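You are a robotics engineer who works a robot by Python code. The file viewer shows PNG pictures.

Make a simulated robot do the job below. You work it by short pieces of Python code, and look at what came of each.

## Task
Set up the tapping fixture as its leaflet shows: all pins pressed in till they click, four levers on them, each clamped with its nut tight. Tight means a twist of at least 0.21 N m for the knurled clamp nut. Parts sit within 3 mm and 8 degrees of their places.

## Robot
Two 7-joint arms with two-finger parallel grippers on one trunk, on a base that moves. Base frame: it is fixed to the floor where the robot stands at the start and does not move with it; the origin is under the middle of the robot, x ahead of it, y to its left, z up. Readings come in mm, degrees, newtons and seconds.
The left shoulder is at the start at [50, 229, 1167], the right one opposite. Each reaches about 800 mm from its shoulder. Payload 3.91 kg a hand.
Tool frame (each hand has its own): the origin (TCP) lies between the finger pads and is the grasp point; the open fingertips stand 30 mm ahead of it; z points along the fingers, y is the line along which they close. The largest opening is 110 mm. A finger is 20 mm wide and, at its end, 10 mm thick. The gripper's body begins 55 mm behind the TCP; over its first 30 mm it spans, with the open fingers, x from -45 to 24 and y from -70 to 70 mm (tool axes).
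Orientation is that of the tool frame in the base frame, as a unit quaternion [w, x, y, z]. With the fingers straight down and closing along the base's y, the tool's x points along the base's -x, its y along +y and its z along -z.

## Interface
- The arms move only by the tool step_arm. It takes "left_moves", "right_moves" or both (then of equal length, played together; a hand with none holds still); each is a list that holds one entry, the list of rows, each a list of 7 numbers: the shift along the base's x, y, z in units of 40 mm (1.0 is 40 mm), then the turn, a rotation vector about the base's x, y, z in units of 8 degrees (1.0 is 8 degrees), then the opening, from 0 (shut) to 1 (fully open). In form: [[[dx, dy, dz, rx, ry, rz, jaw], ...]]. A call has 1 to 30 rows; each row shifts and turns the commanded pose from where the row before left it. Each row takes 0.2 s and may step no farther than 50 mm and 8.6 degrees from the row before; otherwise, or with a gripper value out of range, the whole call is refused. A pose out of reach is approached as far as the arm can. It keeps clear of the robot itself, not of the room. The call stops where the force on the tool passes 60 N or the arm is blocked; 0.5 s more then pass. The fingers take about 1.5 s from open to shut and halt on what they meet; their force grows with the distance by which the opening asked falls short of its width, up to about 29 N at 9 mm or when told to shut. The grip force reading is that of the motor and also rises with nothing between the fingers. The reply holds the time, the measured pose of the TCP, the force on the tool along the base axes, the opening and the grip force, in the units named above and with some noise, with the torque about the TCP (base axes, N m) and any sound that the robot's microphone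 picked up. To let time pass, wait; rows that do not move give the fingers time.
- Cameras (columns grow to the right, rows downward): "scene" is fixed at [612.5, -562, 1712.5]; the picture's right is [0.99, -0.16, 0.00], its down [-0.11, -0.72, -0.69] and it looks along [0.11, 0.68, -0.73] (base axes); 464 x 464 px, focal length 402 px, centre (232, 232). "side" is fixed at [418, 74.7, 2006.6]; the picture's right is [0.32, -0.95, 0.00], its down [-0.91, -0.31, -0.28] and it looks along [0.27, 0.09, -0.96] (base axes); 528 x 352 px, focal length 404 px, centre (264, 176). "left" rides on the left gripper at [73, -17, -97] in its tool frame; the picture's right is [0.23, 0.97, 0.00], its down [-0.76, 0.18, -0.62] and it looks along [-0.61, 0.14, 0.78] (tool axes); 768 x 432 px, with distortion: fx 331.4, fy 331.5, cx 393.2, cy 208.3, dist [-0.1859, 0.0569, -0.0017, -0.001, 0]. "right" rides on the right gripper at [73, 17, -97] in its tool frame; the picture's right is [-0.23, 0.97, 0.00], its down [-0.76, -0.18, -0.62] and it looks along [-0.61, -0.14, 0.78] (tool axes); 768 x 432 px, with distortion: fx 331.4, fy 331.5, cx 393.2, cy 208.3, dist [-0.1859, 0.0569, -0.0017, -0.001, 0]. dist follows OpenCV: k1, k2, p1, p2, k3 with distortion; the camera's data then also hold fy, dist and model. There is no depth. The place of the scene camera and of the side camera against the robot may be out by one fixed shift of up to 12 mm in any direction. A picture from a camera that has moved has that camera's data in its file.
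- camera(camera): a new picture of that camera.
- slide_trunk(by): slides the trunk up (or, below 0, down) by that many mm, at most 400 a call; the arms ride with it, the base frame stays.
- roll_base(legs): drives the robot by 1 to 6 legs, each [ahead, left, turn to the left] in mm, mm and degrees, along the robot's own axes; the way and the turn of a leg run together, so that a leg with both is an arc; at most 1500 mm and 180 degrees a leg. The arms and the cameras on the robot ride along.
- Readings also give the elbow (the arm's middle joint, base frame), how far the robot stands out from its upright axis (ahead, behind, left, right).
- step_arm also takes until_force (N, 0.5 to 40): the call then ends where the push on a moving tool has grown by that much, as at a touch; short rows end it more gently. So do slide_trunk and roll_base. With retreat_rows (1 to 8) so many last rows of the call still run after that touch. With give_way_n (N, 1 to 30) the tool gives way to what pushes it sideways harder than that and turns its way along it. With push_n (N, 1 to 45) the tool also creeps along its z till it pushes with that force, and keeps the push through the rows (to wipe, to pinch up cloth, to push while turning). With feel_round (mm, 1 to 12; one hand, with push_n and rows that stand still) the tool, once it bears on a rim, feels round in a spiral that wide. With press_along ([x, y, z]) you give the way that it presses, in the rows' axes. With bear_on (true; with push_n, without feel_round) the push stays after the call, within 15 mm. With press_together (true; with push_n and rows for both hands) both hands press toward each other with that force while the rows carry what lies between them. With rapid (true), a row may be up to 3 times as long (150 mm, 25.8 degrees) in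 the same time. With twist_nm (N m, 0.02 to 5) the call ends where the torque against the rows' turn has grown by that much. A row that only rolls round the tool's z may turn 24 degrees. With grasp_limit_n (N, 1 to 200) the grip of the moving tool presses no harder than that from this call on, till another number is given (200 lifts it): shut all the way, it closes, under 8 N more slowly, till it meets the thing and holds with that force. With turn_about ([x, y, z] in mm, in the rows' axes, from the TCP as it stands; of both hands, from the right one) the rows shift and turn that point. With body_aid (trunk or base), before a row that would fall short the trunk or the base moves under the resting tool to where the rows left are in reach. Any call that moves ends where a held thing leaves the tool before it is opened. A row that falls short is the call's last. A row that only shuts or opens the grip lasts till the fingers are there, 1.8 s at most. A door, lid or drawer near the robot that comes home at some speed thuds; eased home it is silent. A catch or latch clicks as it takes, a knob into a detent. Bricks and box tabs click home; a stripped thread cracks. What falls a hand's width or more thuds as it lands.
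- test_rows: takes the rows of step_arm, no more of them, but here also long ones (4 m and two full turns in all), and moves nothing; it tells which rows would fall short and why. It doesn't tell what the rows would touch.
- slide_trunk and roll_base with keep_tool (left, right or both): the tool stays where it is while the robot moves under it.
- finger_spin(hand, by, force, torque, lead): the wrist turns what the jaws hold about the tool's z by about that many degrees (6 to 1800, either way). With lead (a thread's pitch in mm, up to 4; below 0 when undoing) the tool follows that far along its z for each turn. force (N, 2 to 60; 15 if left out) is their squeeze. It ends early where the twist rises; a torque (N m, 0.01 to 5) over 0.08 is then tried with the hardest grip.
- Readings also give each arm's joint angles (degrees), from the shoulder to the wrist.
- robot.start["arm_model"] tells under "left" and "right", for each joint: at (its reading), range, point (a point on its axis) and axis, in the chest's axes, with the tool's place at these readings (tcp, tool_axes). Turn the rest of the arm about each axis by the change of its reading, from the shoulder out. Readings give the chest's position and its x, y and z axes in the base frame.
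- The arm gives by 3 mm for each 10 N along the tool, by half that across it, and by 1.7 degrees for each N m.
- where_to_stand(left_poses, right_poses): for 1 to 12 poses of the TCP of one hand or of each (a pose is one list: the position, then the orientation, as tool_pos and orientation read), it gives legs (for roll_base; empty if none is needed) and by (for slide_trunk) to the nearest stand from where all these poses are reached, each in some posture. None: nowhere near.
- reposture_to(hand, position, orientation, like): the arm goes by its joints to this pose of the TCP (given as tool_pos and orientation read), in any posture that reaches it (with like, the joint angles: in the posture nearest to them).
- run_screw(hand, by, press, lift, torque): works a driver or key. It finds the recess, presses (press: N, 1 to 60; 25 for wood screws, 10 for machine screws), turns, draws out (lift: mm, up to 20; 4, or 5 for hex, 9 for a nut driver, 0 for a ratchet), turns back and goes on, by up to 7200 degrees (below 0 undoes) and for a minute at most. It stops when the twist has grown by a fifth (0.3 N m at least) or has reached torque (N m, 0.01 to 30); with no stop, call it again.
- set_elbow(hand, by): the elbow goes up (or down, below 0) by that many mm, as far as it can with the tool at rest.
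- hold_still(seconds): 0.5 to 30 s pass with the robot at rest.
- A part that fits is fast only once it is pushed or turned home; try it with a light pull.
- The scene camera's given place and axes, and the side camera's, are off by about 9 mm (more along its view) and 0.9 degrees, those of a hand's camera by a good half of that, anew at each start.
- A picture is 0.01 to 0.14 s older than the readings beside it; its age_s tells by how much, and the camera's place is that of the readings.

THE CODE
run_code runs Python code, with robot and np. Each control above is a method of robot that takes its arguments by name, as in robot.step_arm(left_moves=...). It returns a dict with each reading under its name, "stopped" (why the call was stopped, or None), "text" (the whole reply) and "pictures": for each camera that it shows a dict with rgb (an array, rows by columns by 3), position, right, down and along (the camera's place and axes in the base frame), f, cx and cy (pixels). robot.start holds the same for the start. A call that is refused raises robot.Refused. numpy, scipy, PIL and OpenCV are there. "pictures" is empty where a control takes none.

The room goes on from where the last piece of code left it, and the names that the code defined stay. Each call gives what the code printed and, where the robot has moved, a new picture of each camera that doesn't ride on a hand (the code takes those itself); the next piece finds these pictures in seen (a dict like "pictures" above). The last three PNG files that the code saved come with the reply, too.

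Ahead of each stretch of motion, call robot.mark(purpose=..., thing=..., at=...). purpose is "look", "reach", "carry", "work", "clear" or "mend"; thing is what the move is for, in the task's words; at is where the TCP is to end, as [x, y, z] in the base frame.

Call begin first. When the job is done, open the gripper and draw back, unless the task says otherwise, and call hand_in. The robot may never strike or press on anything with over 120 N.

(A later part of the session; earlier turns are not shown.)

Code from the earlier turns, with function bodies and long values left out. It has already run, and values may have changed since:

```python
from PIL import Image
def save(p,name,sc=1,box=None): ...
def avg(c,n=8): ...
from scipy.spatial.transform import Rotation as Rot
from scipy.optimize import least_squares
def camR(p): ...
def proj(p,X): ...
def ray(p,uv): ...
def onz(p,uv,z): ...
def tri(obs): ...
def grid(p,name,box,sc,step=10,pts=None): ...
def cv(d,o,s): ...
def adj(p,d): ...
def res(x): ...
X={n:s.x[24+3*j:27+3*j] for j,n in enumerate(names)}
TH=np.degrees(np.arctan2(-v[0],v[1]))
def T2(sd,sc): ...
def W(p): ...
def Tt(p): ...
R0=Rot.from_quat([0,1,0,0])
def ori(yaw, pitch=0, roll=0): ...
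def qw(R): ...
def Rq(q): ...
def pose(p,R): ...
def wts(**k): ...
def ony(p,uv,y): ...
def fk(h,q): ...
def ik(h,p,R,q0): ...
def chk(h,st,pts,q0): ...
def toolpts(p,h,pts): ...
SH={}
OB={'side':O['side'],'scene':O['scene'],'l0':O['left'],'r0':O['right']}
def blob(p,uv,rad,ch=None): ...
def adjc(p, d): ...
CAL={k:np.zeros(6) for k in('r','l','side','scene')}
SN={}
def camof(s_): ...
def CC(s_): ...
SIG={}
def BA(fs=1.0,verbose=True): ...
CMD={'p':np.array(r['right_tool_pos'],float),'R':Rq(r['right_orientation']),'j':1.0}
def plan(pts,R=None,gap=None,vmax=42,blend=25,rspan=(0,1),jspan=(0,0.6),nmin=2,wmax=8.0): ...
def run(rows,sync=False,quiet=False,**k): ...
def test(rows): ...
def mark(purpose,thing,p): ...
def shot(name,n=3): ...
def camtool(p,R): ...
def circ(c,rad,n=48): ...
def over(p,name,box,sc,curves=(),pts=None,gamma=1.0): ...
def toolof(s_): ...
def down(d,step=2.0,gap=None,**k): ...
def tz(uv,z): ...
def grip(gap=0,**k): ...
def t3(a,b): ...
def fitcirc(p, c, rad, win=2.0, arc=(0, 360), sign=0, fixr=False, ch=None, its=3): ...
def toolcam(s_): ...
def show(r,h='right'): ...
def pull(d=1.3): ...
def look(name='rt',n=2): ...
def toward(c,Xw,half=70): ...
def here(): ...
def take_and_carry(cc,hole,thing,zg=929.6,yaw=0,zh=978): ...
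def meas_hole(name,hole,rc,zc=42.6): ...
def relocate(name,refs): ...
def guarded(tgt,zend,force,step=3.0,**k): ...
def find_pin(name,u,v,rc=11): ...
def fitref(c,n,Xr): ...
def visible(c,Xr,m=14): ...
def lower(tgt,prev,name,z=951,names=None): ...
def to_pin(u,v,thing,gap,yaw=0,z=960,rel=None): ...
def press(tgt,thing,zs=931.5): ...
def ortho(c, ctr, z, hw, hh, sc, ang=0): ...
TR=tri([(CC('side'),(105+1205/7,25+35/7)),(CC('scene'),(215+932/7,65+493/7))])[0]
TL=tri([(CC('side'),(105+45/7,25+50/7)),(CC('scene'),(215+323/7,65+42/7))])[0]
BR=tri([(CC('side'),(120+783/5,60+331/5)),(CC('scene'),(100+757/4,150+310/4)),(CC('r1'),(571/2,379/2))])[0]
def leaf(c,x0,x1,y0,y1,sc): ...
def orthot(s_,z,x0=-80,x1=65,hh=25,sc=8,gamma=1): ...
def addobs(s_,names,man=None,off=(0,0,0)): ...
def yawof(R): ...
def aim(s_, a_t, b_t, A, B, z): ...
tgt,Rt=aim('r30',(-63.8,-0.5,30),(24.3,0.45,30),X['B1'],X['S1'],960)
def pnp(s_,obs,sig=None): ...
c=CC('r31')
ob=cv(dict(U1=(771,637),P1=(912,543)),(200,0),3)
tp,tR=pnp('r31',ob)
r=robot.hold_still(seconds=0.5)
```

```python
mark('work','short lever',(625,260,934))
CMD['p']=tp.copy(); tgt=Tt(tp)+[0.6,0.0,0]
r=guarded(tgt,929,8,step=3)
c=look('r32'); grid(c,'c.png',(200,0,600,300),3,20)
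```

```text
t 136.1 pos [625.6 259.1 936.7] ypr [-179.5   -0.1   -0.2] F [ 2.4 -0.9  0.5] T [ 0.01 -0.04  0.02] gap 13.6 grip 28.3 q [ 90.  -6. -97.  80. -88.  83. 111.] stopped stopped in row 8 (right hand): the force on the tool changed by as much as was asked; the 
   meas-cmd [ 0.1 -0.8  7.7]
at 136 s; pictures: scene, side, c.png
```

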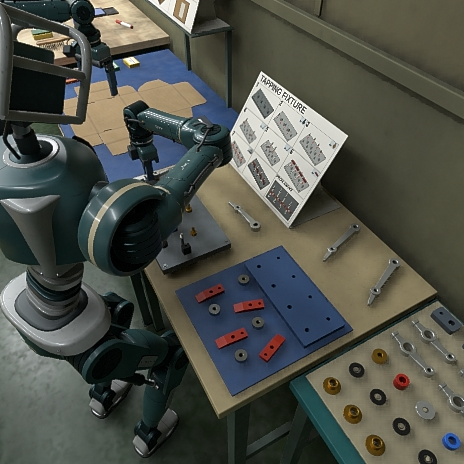

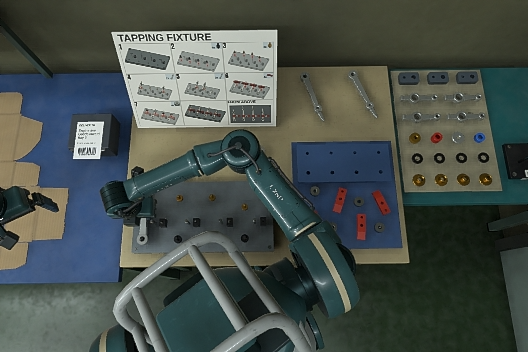

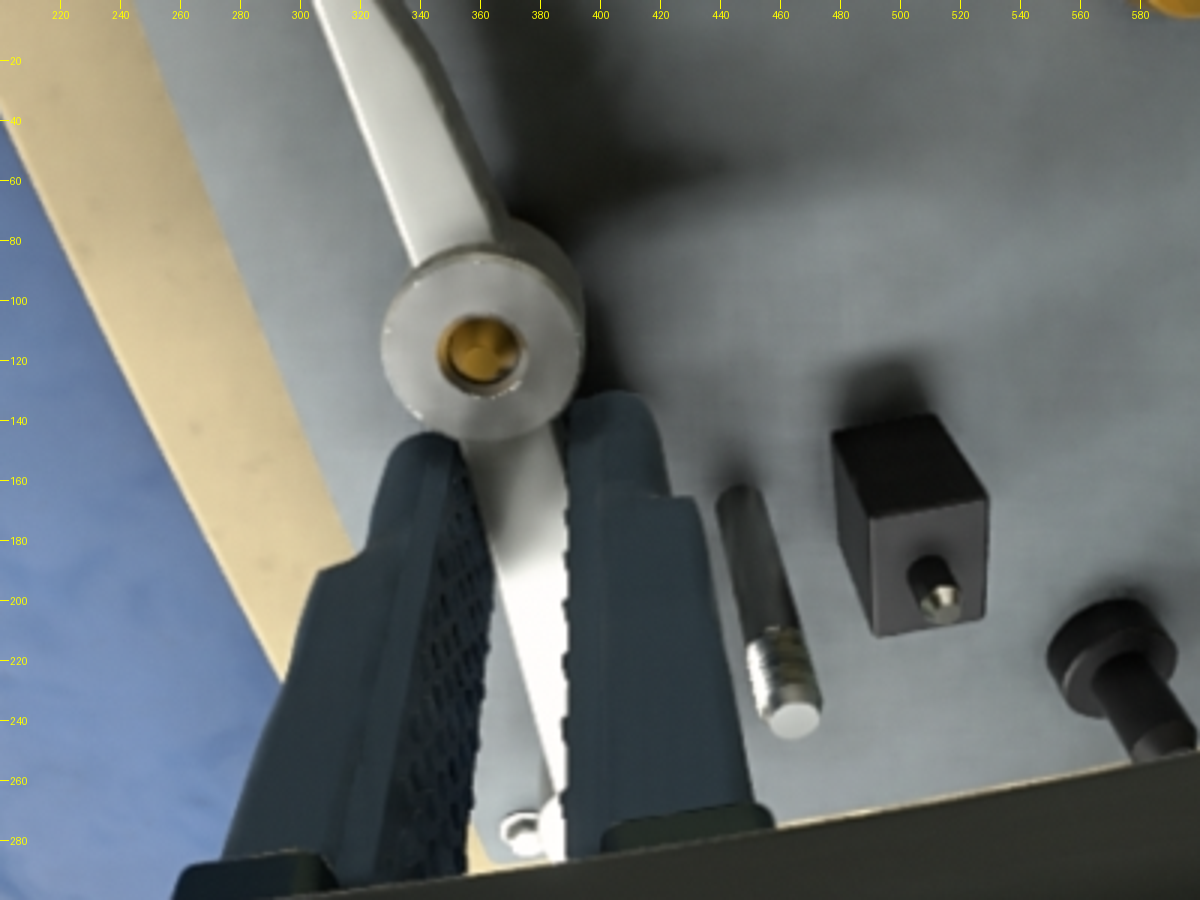

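```python
ob=cv(dict(U1=(793,720),P1=(943,610)),(200,0),3)
for n in('B2','B3'): ob[n]=proj(c,fitref(c,n,X[n])[0])[0]
tp,tR=pnp('r32',ob); c=CC('r32')
for z in (915,917,919,921): print(z,np.round(np.mean([Tt(onz(c,(200+a/3,b/3),z)) for a,b in((871,516),(988,496),(985,616),(875,637))],0),1),np.round([Tt(onz(c,(200+a/3,b/3),z))[:2] for a,b in((871,516),(985,616))],1).tolist(),'hub',np.round(Tt(fitcirc(c,np.r_[X['S1'][:2],z],11.4,arc=(100,230),win=2,fixr=True)[0]),1),'tip',np.round(Tt(onz(c,(200+478/3,365/3),z)),1))
Image.fromarray(np.vstack([np.array(orthot(k,z,0,50,20,12,0.7)) for k,z in(('r32',17.5),('r30',33.5),('r30',35.5))])).save('a.png')
```

```text
pnp [624.17 259.94 935.07] [-179.72    0.07   -0.24] {'U1': [-0.4, -0.2], 'P1': [0.4, -0.6], 'B2': [0.8, 0.3], 'B3': [-0.7, 1.2]}
915 [603.6 207.3 915. ] [[614.3, 215.4], [593.1, 198.9]] hub [647.2 260.4 915. ] tip [646.2 260.7 915. ]
917 [605.2 207.8 917. ] [[615.7, 215.8], [594.8, 199.7]] hub [648.2 259.9 917. ] tip [647.  260.4 917. ]
919 [606.7 208.4 919. ] [[617.1, 216.2], [596.6, 200.4]] hub [649.2 259.3 919. ] tip [647.8 260.  919. ]
921 [608.3 209.  921. ] [[618.4, 216.7], [598.4, 201.1]] hub [650.2 258.8 921. ] tip [648.7 259.6 921. ]
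at 136 s; pictures: a.png
```

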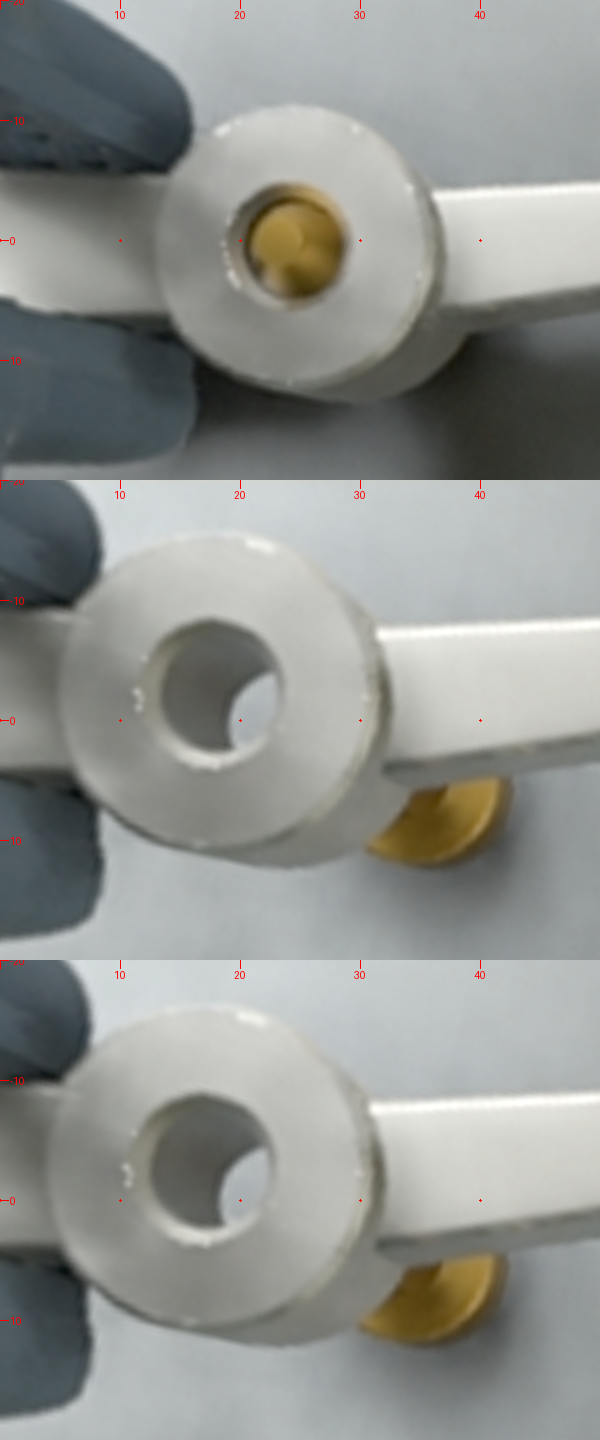

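```python
CMD['p']=tp.copy()
def turn_to(yaw,cur):  # rotation vector (deg) that takes the long or short way as given
    d=yaw-cur; R=ori(yaw)*CMD['R'].inv(); half=Rot.from_euler('z',d,degrees=True); e=(R*half.inv()).as_rotvec(degrees=True)
    return np.array([0,0,d+e[2]])
def release_to(thing0,gap0,thing,p,yaw,gap,zg,via=(),zc=985,rspan=(0.15,0.85),cur=None):
    h=here(); mark('clear',thing0,(h[0],h[1],zc)); grip(gap0)
    mark('reach',thing,(p[0],p[1],zg))
    rows=plan([(h[0],h[1],zc)]+list(via)+[(p[0],p[1],max(zc-5,p[2]+15)),p],ori(yaw) if cur is None else turn_to(yaw,cur),gap=gap,blend=25,rspan=rspan,jspan=(0.25,0.6)); assert 'every' in test(rows)
    return run(rows)
release_to('short lever',23,'short lever',(815.6,0.5,950),-85.4,32,906)
c=look('r33'); m=Tt((X['L2b']+X['L2s'])/2); print(m)
ortho(c,m,889,80,22,8,94.6).save('a.png')
```

```text
t 136.7 pos [622.1 259.1 936.2] ypr [-179.5   -0.1   -0.2] F [ 1.3 -0.4  0.3] T [-0.02  0.02  0.  ] gap 23.5 grip 0.0 q [ 90.  -6. -97.  80. -88.  83. 112.] stopped 
   meas-cmd [-2.1 -0.8  1.1]
19 rows: every row is in reach
t 141.0 pos [814.8  -0.8 949.8] ypr [-85.4   0.   -0.2] F [-0.6  0.4  0.3] T [-0.04 -0.01  0.02] gap 30.3 grip 0.2 q [ 90.  46. -95. 104. -91.  86. -11.] stopped 
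   meas-cmd [-0.8 -1.3 -0.2]
[817.37350248 -18.09866388 886.60173157]
at 141 s; pictures: scene, side, a.png
```

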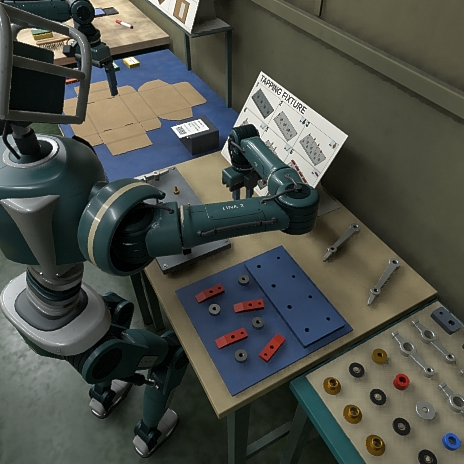

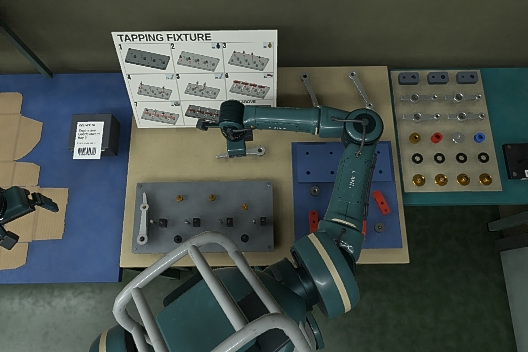

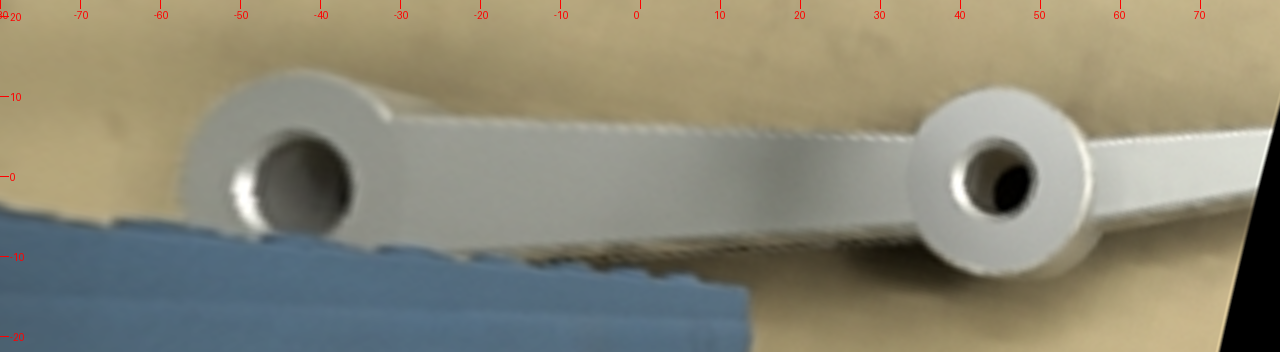

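```python
def loc(m,ang,x,y): a=np.radians(ang); return np.array([m[0]+x*np.cos(a)-y*np.sin(a),m[1]+x*np.sin(a)+y*np.cos(a)])
g=loc(m,94.6,19.2,-0.75)
run(plan([(g[0],g[1],906.5)],ori(-84.9))); r=grip(0); assert 8<r['right_finger_gap']<18
b=Tt(X['B4']); mark('carry','short lever',(b[0]+62.5,b[1],934))
rows=plan([(g[0],g[1],965),(760,-5,985),(b[0]+62.5,b[1],990),(b[0]+62.5,b[1],964)],ori(-180),blend=[28,25,15],rspan=(0.22,0.85)); assert 'every' in test(rows)
r=run(rows); c=look('r34')
grid(c,'c.png',(0,0,768,330),2,20,pts=proj(c,[X[n] for n in X if n[0] in 'BSUPF']))
orthot('r34',17.5).save('a.png')
```

```text
t 142.0 pos [816.4   0.6 908.3] ypr [-85.    0.1  -0.2] F [-0.  -0.9  0.5] T [-0.02 -0.02 -0.01] gap 30.3 grip 0.0 q [ 86.  45. -97. 102. -95.  81. -12.] stopped 
   meas-cmd [-0.1 -0.5  1.8]
t 142.8 pos [816.2   0.5 908.7] ypr [-85.   -0.2   0.3] F [-0.  -0.1  0.4] T [0.   0.   0.01] gap 13.6 grip 28.8 q [ 86.  46. -97. 103. -95.  81. -12.] stopped 
   meas-cmd [-0.4 -0.6  2.2]
22 rows: every row is in reach
t 147.6 pos [621.3 -17.5 965. ] ypr [-179.8    0.3   -0.2] F [ 0.6 -0.  -1. ] T [-0.   -0.03 -0.02] gap 13.5 grip 28.8 q [ 93.  44. -95. 140. -90.  86. 122.] stopped 
   meas-cmd [-2.1 -0.1  1. ]
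at 148 s; pictures: scene, side, c.png, a.png
```

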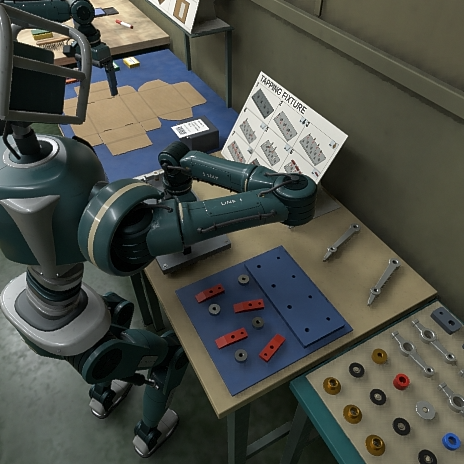

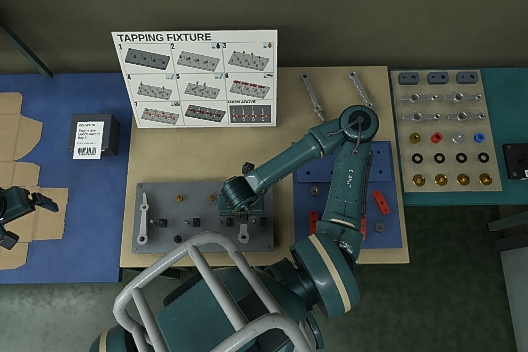

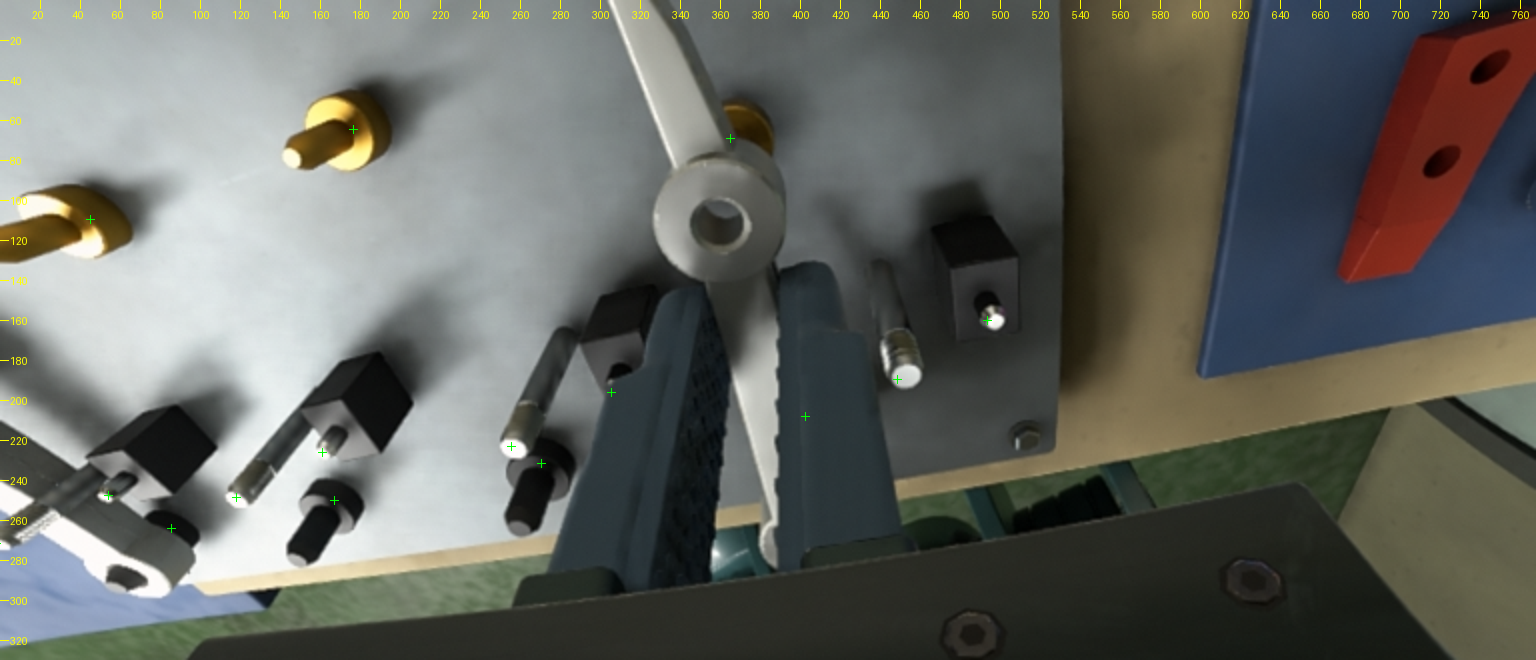

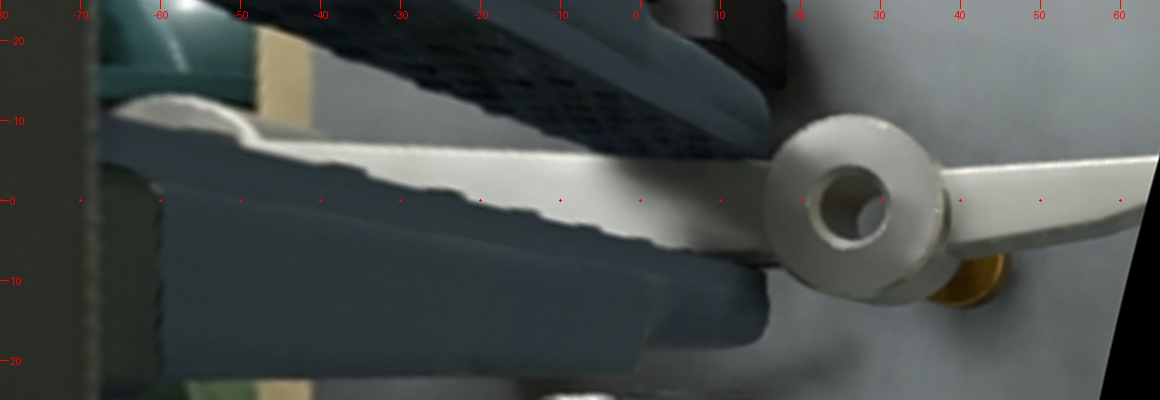

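```python
ob=cv(dict(U4=(907,376),P4=(996,321),U3=(513,449),U2=(237,499),NR=(1027,437)),(0,0),2)
for n in('B2','S3'): ob[n]=proj(c,fitref(c,n,X[n])[0])[0]
OB['r34']={k:tuple(v) for k,v in ob.items()}; OB['r34'].update(cv(dict(C1m=(1442,161),C1e=(1490,66)),(0,0),2))
BA(1.0,False); print([(n,np.round(proj(CC('r34'),X[n])[0]-u_,1).tolist()) for n,u_ in OB['r34'].items()])
tgt,Rt=aim('r34',(-62.5,0.0,33),(25.6,0.12,33),X['B4'],X['S4'],960)
def guarded(tgt,zend,force,step=3.0,R=None,**k):
    d=W((tgt[0],tgt[1],zend))-CMD['p']; n=int(np.ceil(abs(d[2])/step)); R=CMD['R'] if R is None else R
    rows=[[0,0,d[2]/n/40,0,0,0,CMD['j']] for i in range(n)]; rows[0][0]=d[0]/40; rows[0][1]=d[1]/40
    rows[0][3:6]=(R*CMD['R'].inv()).as_rotvec(degrees=True)/8
    r=run([[float(a) for a in w] for w in rows],until_force=force,**k)
    if r['stopped']: CMD['p']=W((tgt[0],tgt[1],r['right_tool_pos'][2])); CMD['R']=R
    return r
assert np.linalg.norm(tgt[:2]-here()[:2])<4
mark('work','short lever',(tgt[0],tgt[1],937))
r=guarded(tgt,930,11,step=3.5,R=Rt)
c=look('r35'); grid(c,'c.png',(200,0,600,300),3,20)
```

```text
rms 0.6286808434553738
[[ 5.31  0.06  8.07  0.02  0.38 -0.02]
 [ 5.81 -6.62 -6.26 -0.18 -0.17  0.26]
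 [-0.98  0.64 -8.68 -0.32 -0.23 -0.36]
 [-4.72 17.15 -2.45  0.51 -0.25 -0.15]]
sd r [0.19 0.23 0.4  0.06 0.05 0.05]
fing [[-0.9, -0.9], [-0.1, 0.7], [1.3, -0.2], [1.9, -0.7], [-0.1, -0.6], [0.1, -0.0], [-0.7, -0.7], [0.2, 0.8]]
fing [[-0.1, -0.0], [-0.0, -1.7], [-0.2, -0.5], [-0.5, 0.9]]
[('U4', [-0.4, -0.0]), ('P4', [-0.4, -0.3]), ('U3', [1.5, -0.7]), ('U2', [0.8, -1.2]), ('NR', [0.0, -0.1]), ('B2', [-0.1, 0.3]), ('S3', [-0.2, 0.1]), ('C1m', [0.0, 0.4]), ('C1e', [0.3, 0.2])]

tool [622.36 -16.45 965.11] [-179.87    0.2    -0.18] target [623.69 -17.31 960.  ] turn 0.09
t 150.3 pos [625.7 -18.3 939.4] ypr [-179.9    0.     0.5] F [ 1.2  2.2 -0.7] T [ 0.07 -0.01 -0.01] gap 13.5 grip 29.2 q [ 91.  44. -99. 140. -96.  84. 122.] stopped stopped in row 11 (right hand): the force on the tool changed by as much as was asked; the
   meas-cmd [ 2.  -1.   9.4]
at 150 s; pictures: scene, side, c.png
```

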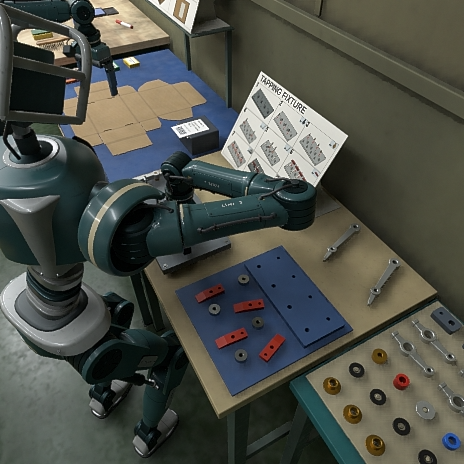

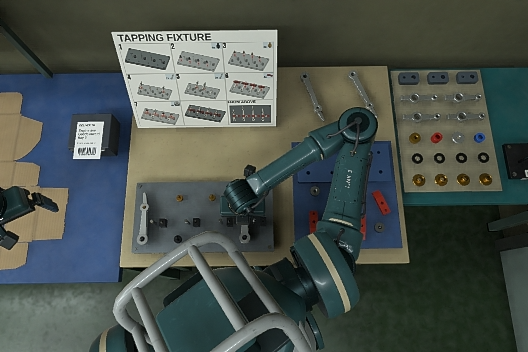

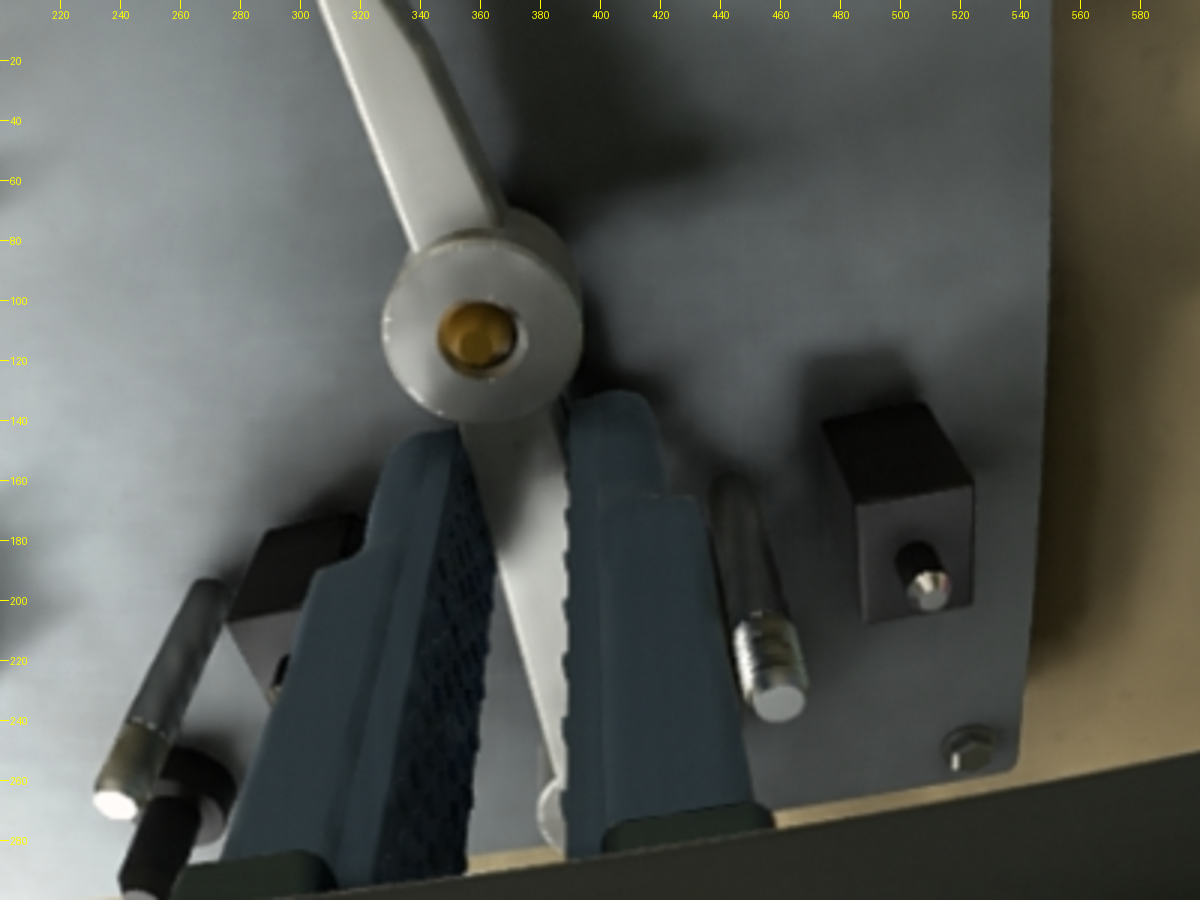

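```python
release_to('short lever',23,'long lever',(1005,-225,950),-162.8,36,906,via=[(850,-215,985)])
c=look('r36'); m=Tt((X['L3b']+X['L3s'])/2); print(m)
ortho(c,m,889,90,22,8,-162.8).save('a.png'); grid(c,'c.png',(0,0,768,330),2,20)
```

```text
t 150.9 pos [623.3 -20.1 939.4] ypr [-179.8    0.3   -0.2] F [0.6 0.5 0.4] T [-0.02  0.01  0.02] gap 22.3 grip 0.1 q [ 91.  44. -99. 140. -96.  84. 122.] stopped 
   meas-cmd [-1.6 -2.5  0.2]
15 rows: every row is in reach
t 154.3 pos [1003.9 -227.6  952.9] ypr [-162.8    0.1   -0.3] F [ 0.1 -0.   0.2] T [-0.   -0.01 -0.01] gap 36.7 grip 0.1 q [ 91.  59. -95.  63. -88.  86.  13.] stopped 
   meas-cmd [-1.1 -2.6  2.9]
[1013.01866167 -223.2874869   884.94903526]
at 154 s; pictures: scene, side, a.png, c.png
```

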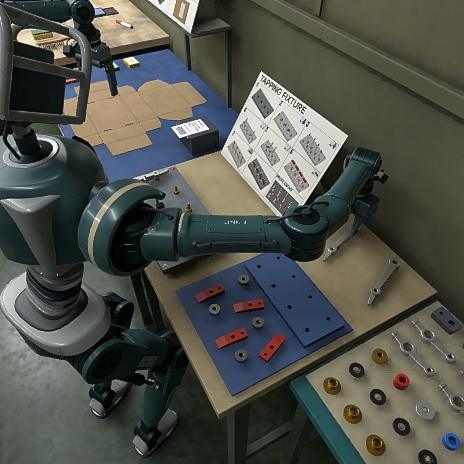

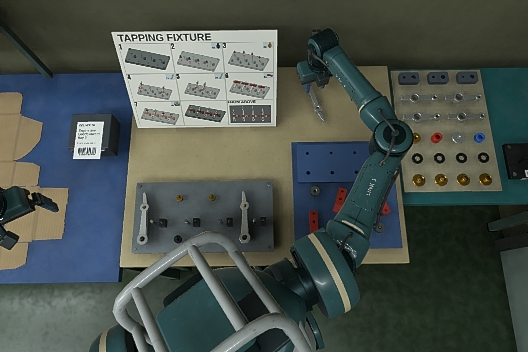

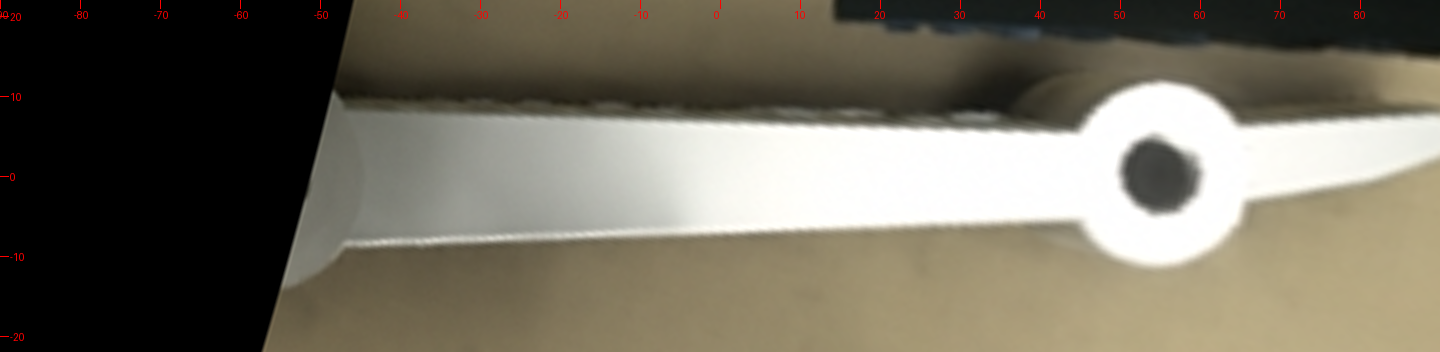

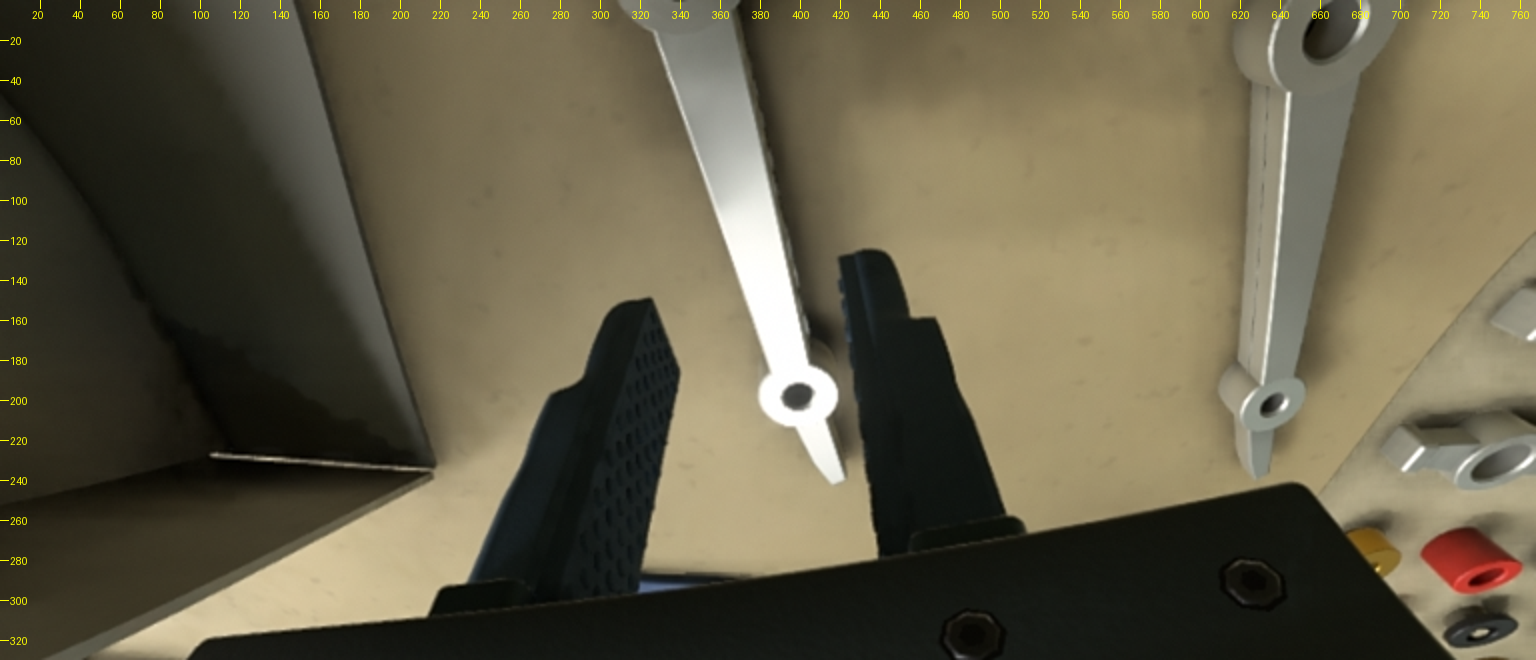

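```python
print(here(),Tt(camtool(SH['r36'],SH['r36']['tool'][1])),np.linalg.norm(X['S3']-X['B3']))
m4=Tt((X['L4b']+X['L4s'])/2); print(m4)
Image.fromarray(np.vstack([np.array(ortho(c,m4,z,90,24,8,-157.5)) for z in (889,887)]+[np.array(ortho(c,m,887,90,24,8,-162.8))])).save('a.png')
```

```text
[1004.77323059 -226.18149726  952.26751176] [1005.24596951 -226.01597133  953.49377939] 116.33003790865101
[1018.81700901 -379.08636424  884.71190296]
at 154 s; pictures: a.png
```

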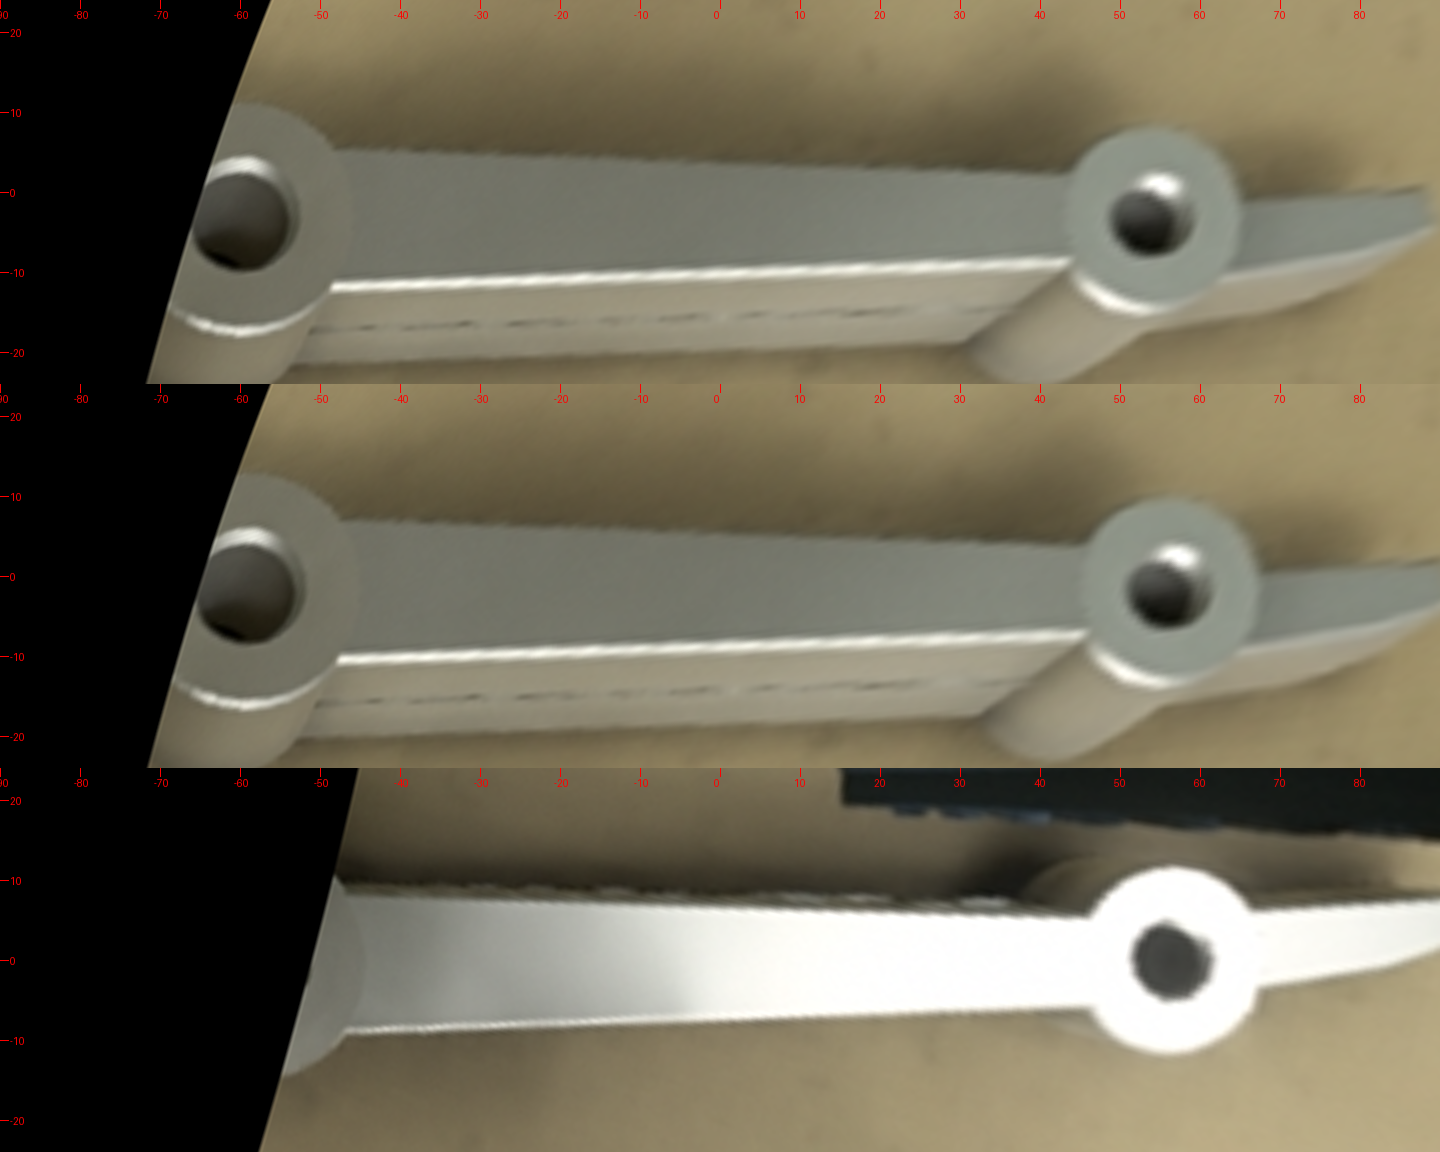

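```python
def leafclear(rows,extra=()):
    pts=np.array([(x,y,z) for x in(-50,30) for y in(-75,0,75) for z in(-55,-85,-130)]+[(95,y,z) for y in(0,45) for z in(-80,-120)]+[(x,0,30) for x in(-10,10)]+[(-80,0,-110)]+[(60*np.cos(a),60*np.sin(a),-190) for a in np.arange(0,6.3,.5)]+list(extra),float)
    S=np.array([TL+a*(TR-TL)+b*(BR-TR) for a in np.linspace(0,1,60) for b in np.linspace(0,1,40)])
    p=CMD['p'].copy(); R=CMD['R']; best=1e9
    for w in rows:
        p=p+np.array(w[:3])*40; R=Rot.from_rotvec(np.radians(np.array(w[3:6])*8))*R
        best=min(best,np.linalg.norm((R.apply(pts)+p)[:,None]-S[None],axis=2).min())
    return best
g=loc(m,-162.8,4.4,-0.25)
run(plan([(g[0],g[1],904.5)],ori(-162.65))); r=grip(0); assert 8<r['right_finger_gap']<18
shot('r37',2)
b=Tt(X['B3']); mark('carry','long lever',(b[0]+63,b[1],935))
LEV=[(80,0,33),(-105,0,33)]
rows=plan([(g[0],g[1],960),(830,-200,980),(b[0]+63,b[1],992),(b[0]+63,b[1],965)],ori(0),blend=[28,120,15],rspan=(0.06,0.93)); print(leafclear(rows,LEV)); assert 'every' in test(rows) and leafclear(rows,LEV)>20
r=run(rows); c=look('r38')
grid(c,'c.png',(0,0,768,330),2,20,pts=proj(c,[X[n] for n in X if n[0] in 'BSUPF']))
Image.fromarray(np.vstack([np.array(orthot(k,18.5)) for k in('r37','r38')])).save('a.png')
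```

```text
t 155.5 pos [1004.9 -225.4  902.9] ypr [-162.6   -0.1   -0.1] F [-0.3  1.   0.9] T [ 0.02 -0.03 -0.02] gap 36.7 grip 0.0 q [ 85.  57. -95.  60. -88.  80.  12.] stopped 
   meas-cmd [-3.8 -1.  -1.6]
t 156.3 pos [1007.7 -225.6  903. ] ypr [-162.6   -0.1   -0.1] F [-0.2 -0.2 -0.1] T [ 0.03 -0.01  0.  ] gap 14.8 grip 28.8 q [ 85.  57. -95.  60. -88.  80.  11.] stopped 
   meas-cmd [-1.  -1.2 -1.5]
25.428597764381138
26 rows: every row is in reach
t 161.8 pos [622.4  75.7 963.3] ypr [-0.1  0.  -0. ] F [-0.6 -1.2 -1.3] T [0.04 0.01 0.  ] gap 14.7 grip 29.3 q [ 93.  25. -94. 124. -90.  86. -56.] stopped 
   meas-cmd [-1.5  1.  -1.7]
at 162 s; pictures: scene, side, c.png, a.png
```

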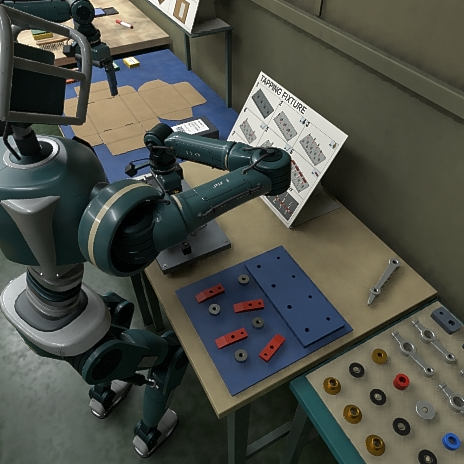

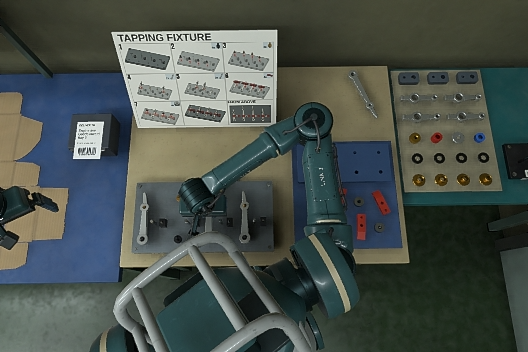

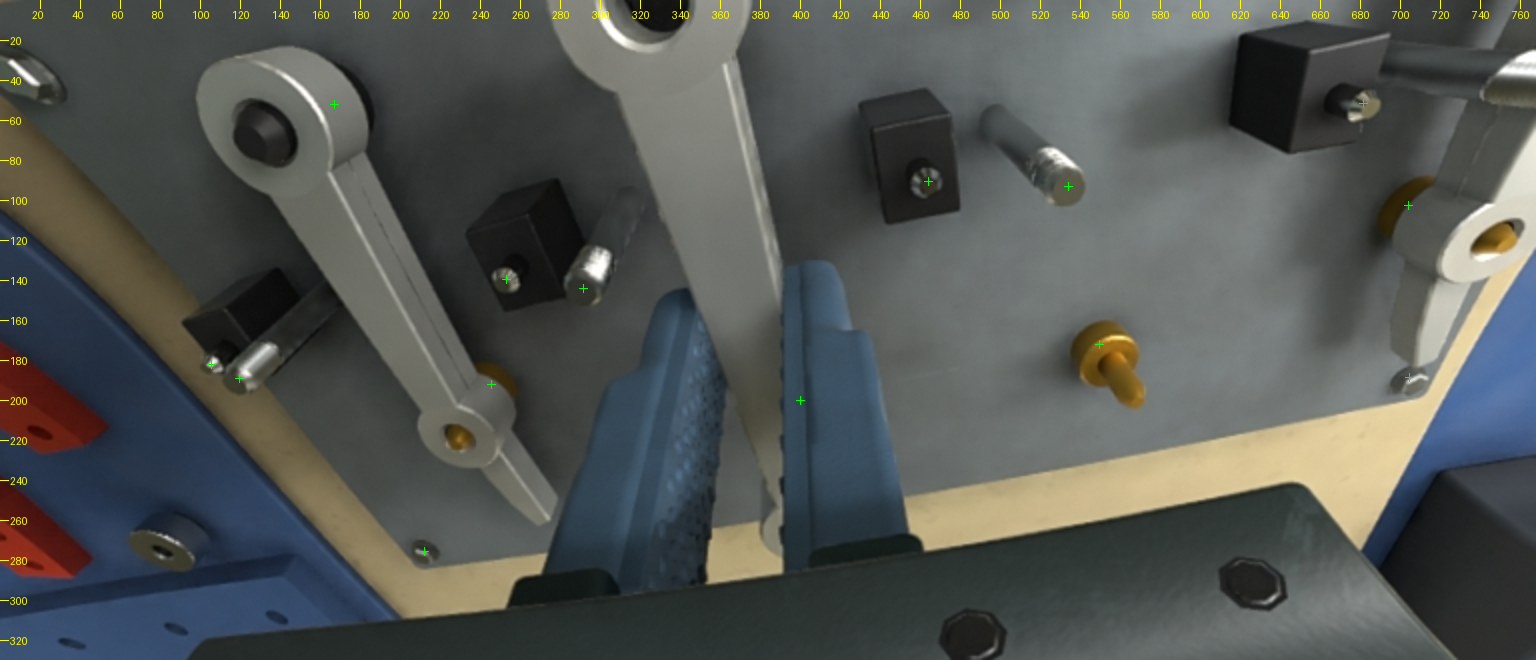

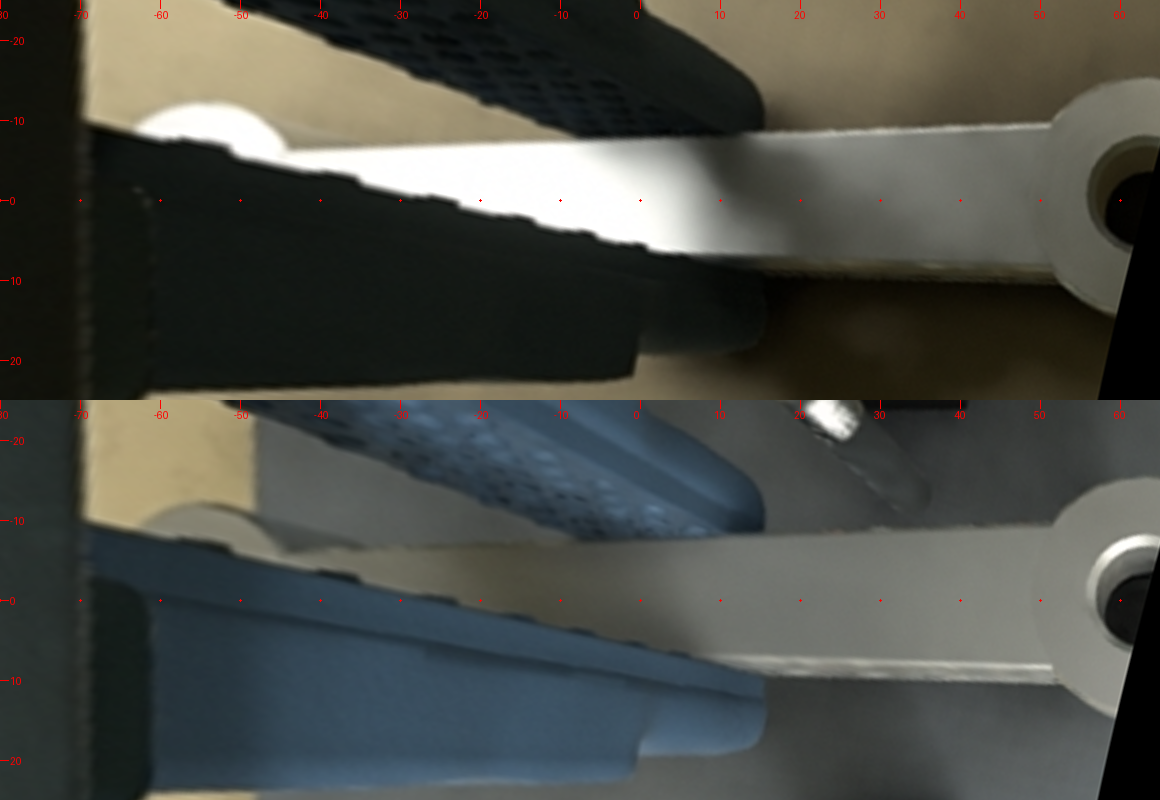

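```python
OB['r38']=cv(dict(U3=(584,290),P3=(505,281),P2=(928,183),U2=(1066,189),U4=(241,380),P4=(211,364),P1=(1372,106),FR=(425,553)),(0,0),2); addobs('r38',['S2'])
BA(1.0,False); print([(n,np.round(proj(CC('r38'),X[n])[0]-u_,1).tolist()) for n,u_ in OB['r38'].items()])
tgt,Rt=aim('r38',(63.3,-0.5,33),(-53,-0.5,33),X['B3'],X['S3'],960)
assert np.linalg.norm(tgt[:2]-here()[:2])<4
mark('work','long lever',(tgt[0],tgt[1],935))
r=guarded(tgt,928,11,step=3.5,R=Rt)
c=look('r39'); grid(c,'c.png',(100,0,700,300),2.5,20)
```

```text
S2 [-0.77  0.17  0.  ] 0.09
rms 0.6508373677277237
[[ 5.3   0.03  8.07  0.01  0.38 -0.02]
 [ 5.8  -6.64 -6.26 -0.18 -0.17  0.26]
 [-1.25  0.94 -8.69 -0.3  -0.22 -0.36]
 [-4.85 17.24 -2.63  0.51 -0.25 -0.16]]
sd r [0.19 0.23 0.4  0.06 0.05 0.05]
fing [[-0.8, -0.9], [-0.1, 0.7], [1.3, -0.2], [1.9, -0.7], [-0.0, -0.6], [0.2, -0.0], [-0.6, -0.7], [0.2, 0.8]]
fing [[-0.1, 0.0], [-0.0, -1.7], [-0.2, -0.5], [-0.5, 0.9]]
[('U3', [-0.3, 0.1]), ('P3', [0.2, 0.2]), ('P2', [-0.0, 0.1]), ('U2', [0.6, -0.2]), ('U4', [-0.6, -0.1]), ('P4', [0.2, 0.3]), ('P1', [-0.9, 0.1]), ('FR', [-0.2, -0.3]), ('S2', [0.5, -0.2])]

tool [622.97  76.23 963.27] [-0.28 -0.09 -0.14] target [624.17  75.3  960.  ] turn 0.3
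t 164.7 pos [624.   73.1 933. ] ypr [ 0.4  0.  -0. ] F [ 0.1  1.5 -0.4] T [0.04 0.06 0.05] gap 14.7 grip 28.5 q [ 90.  26. -97. 124. -94.  84. -56.] stopped stopped in row 11 (right hand): the force on the tool changed by as much as was asked; the
   meas-cmd [-0.2 -2.2  5. ]
at 165 s; pictures: scene, side, c.png
```

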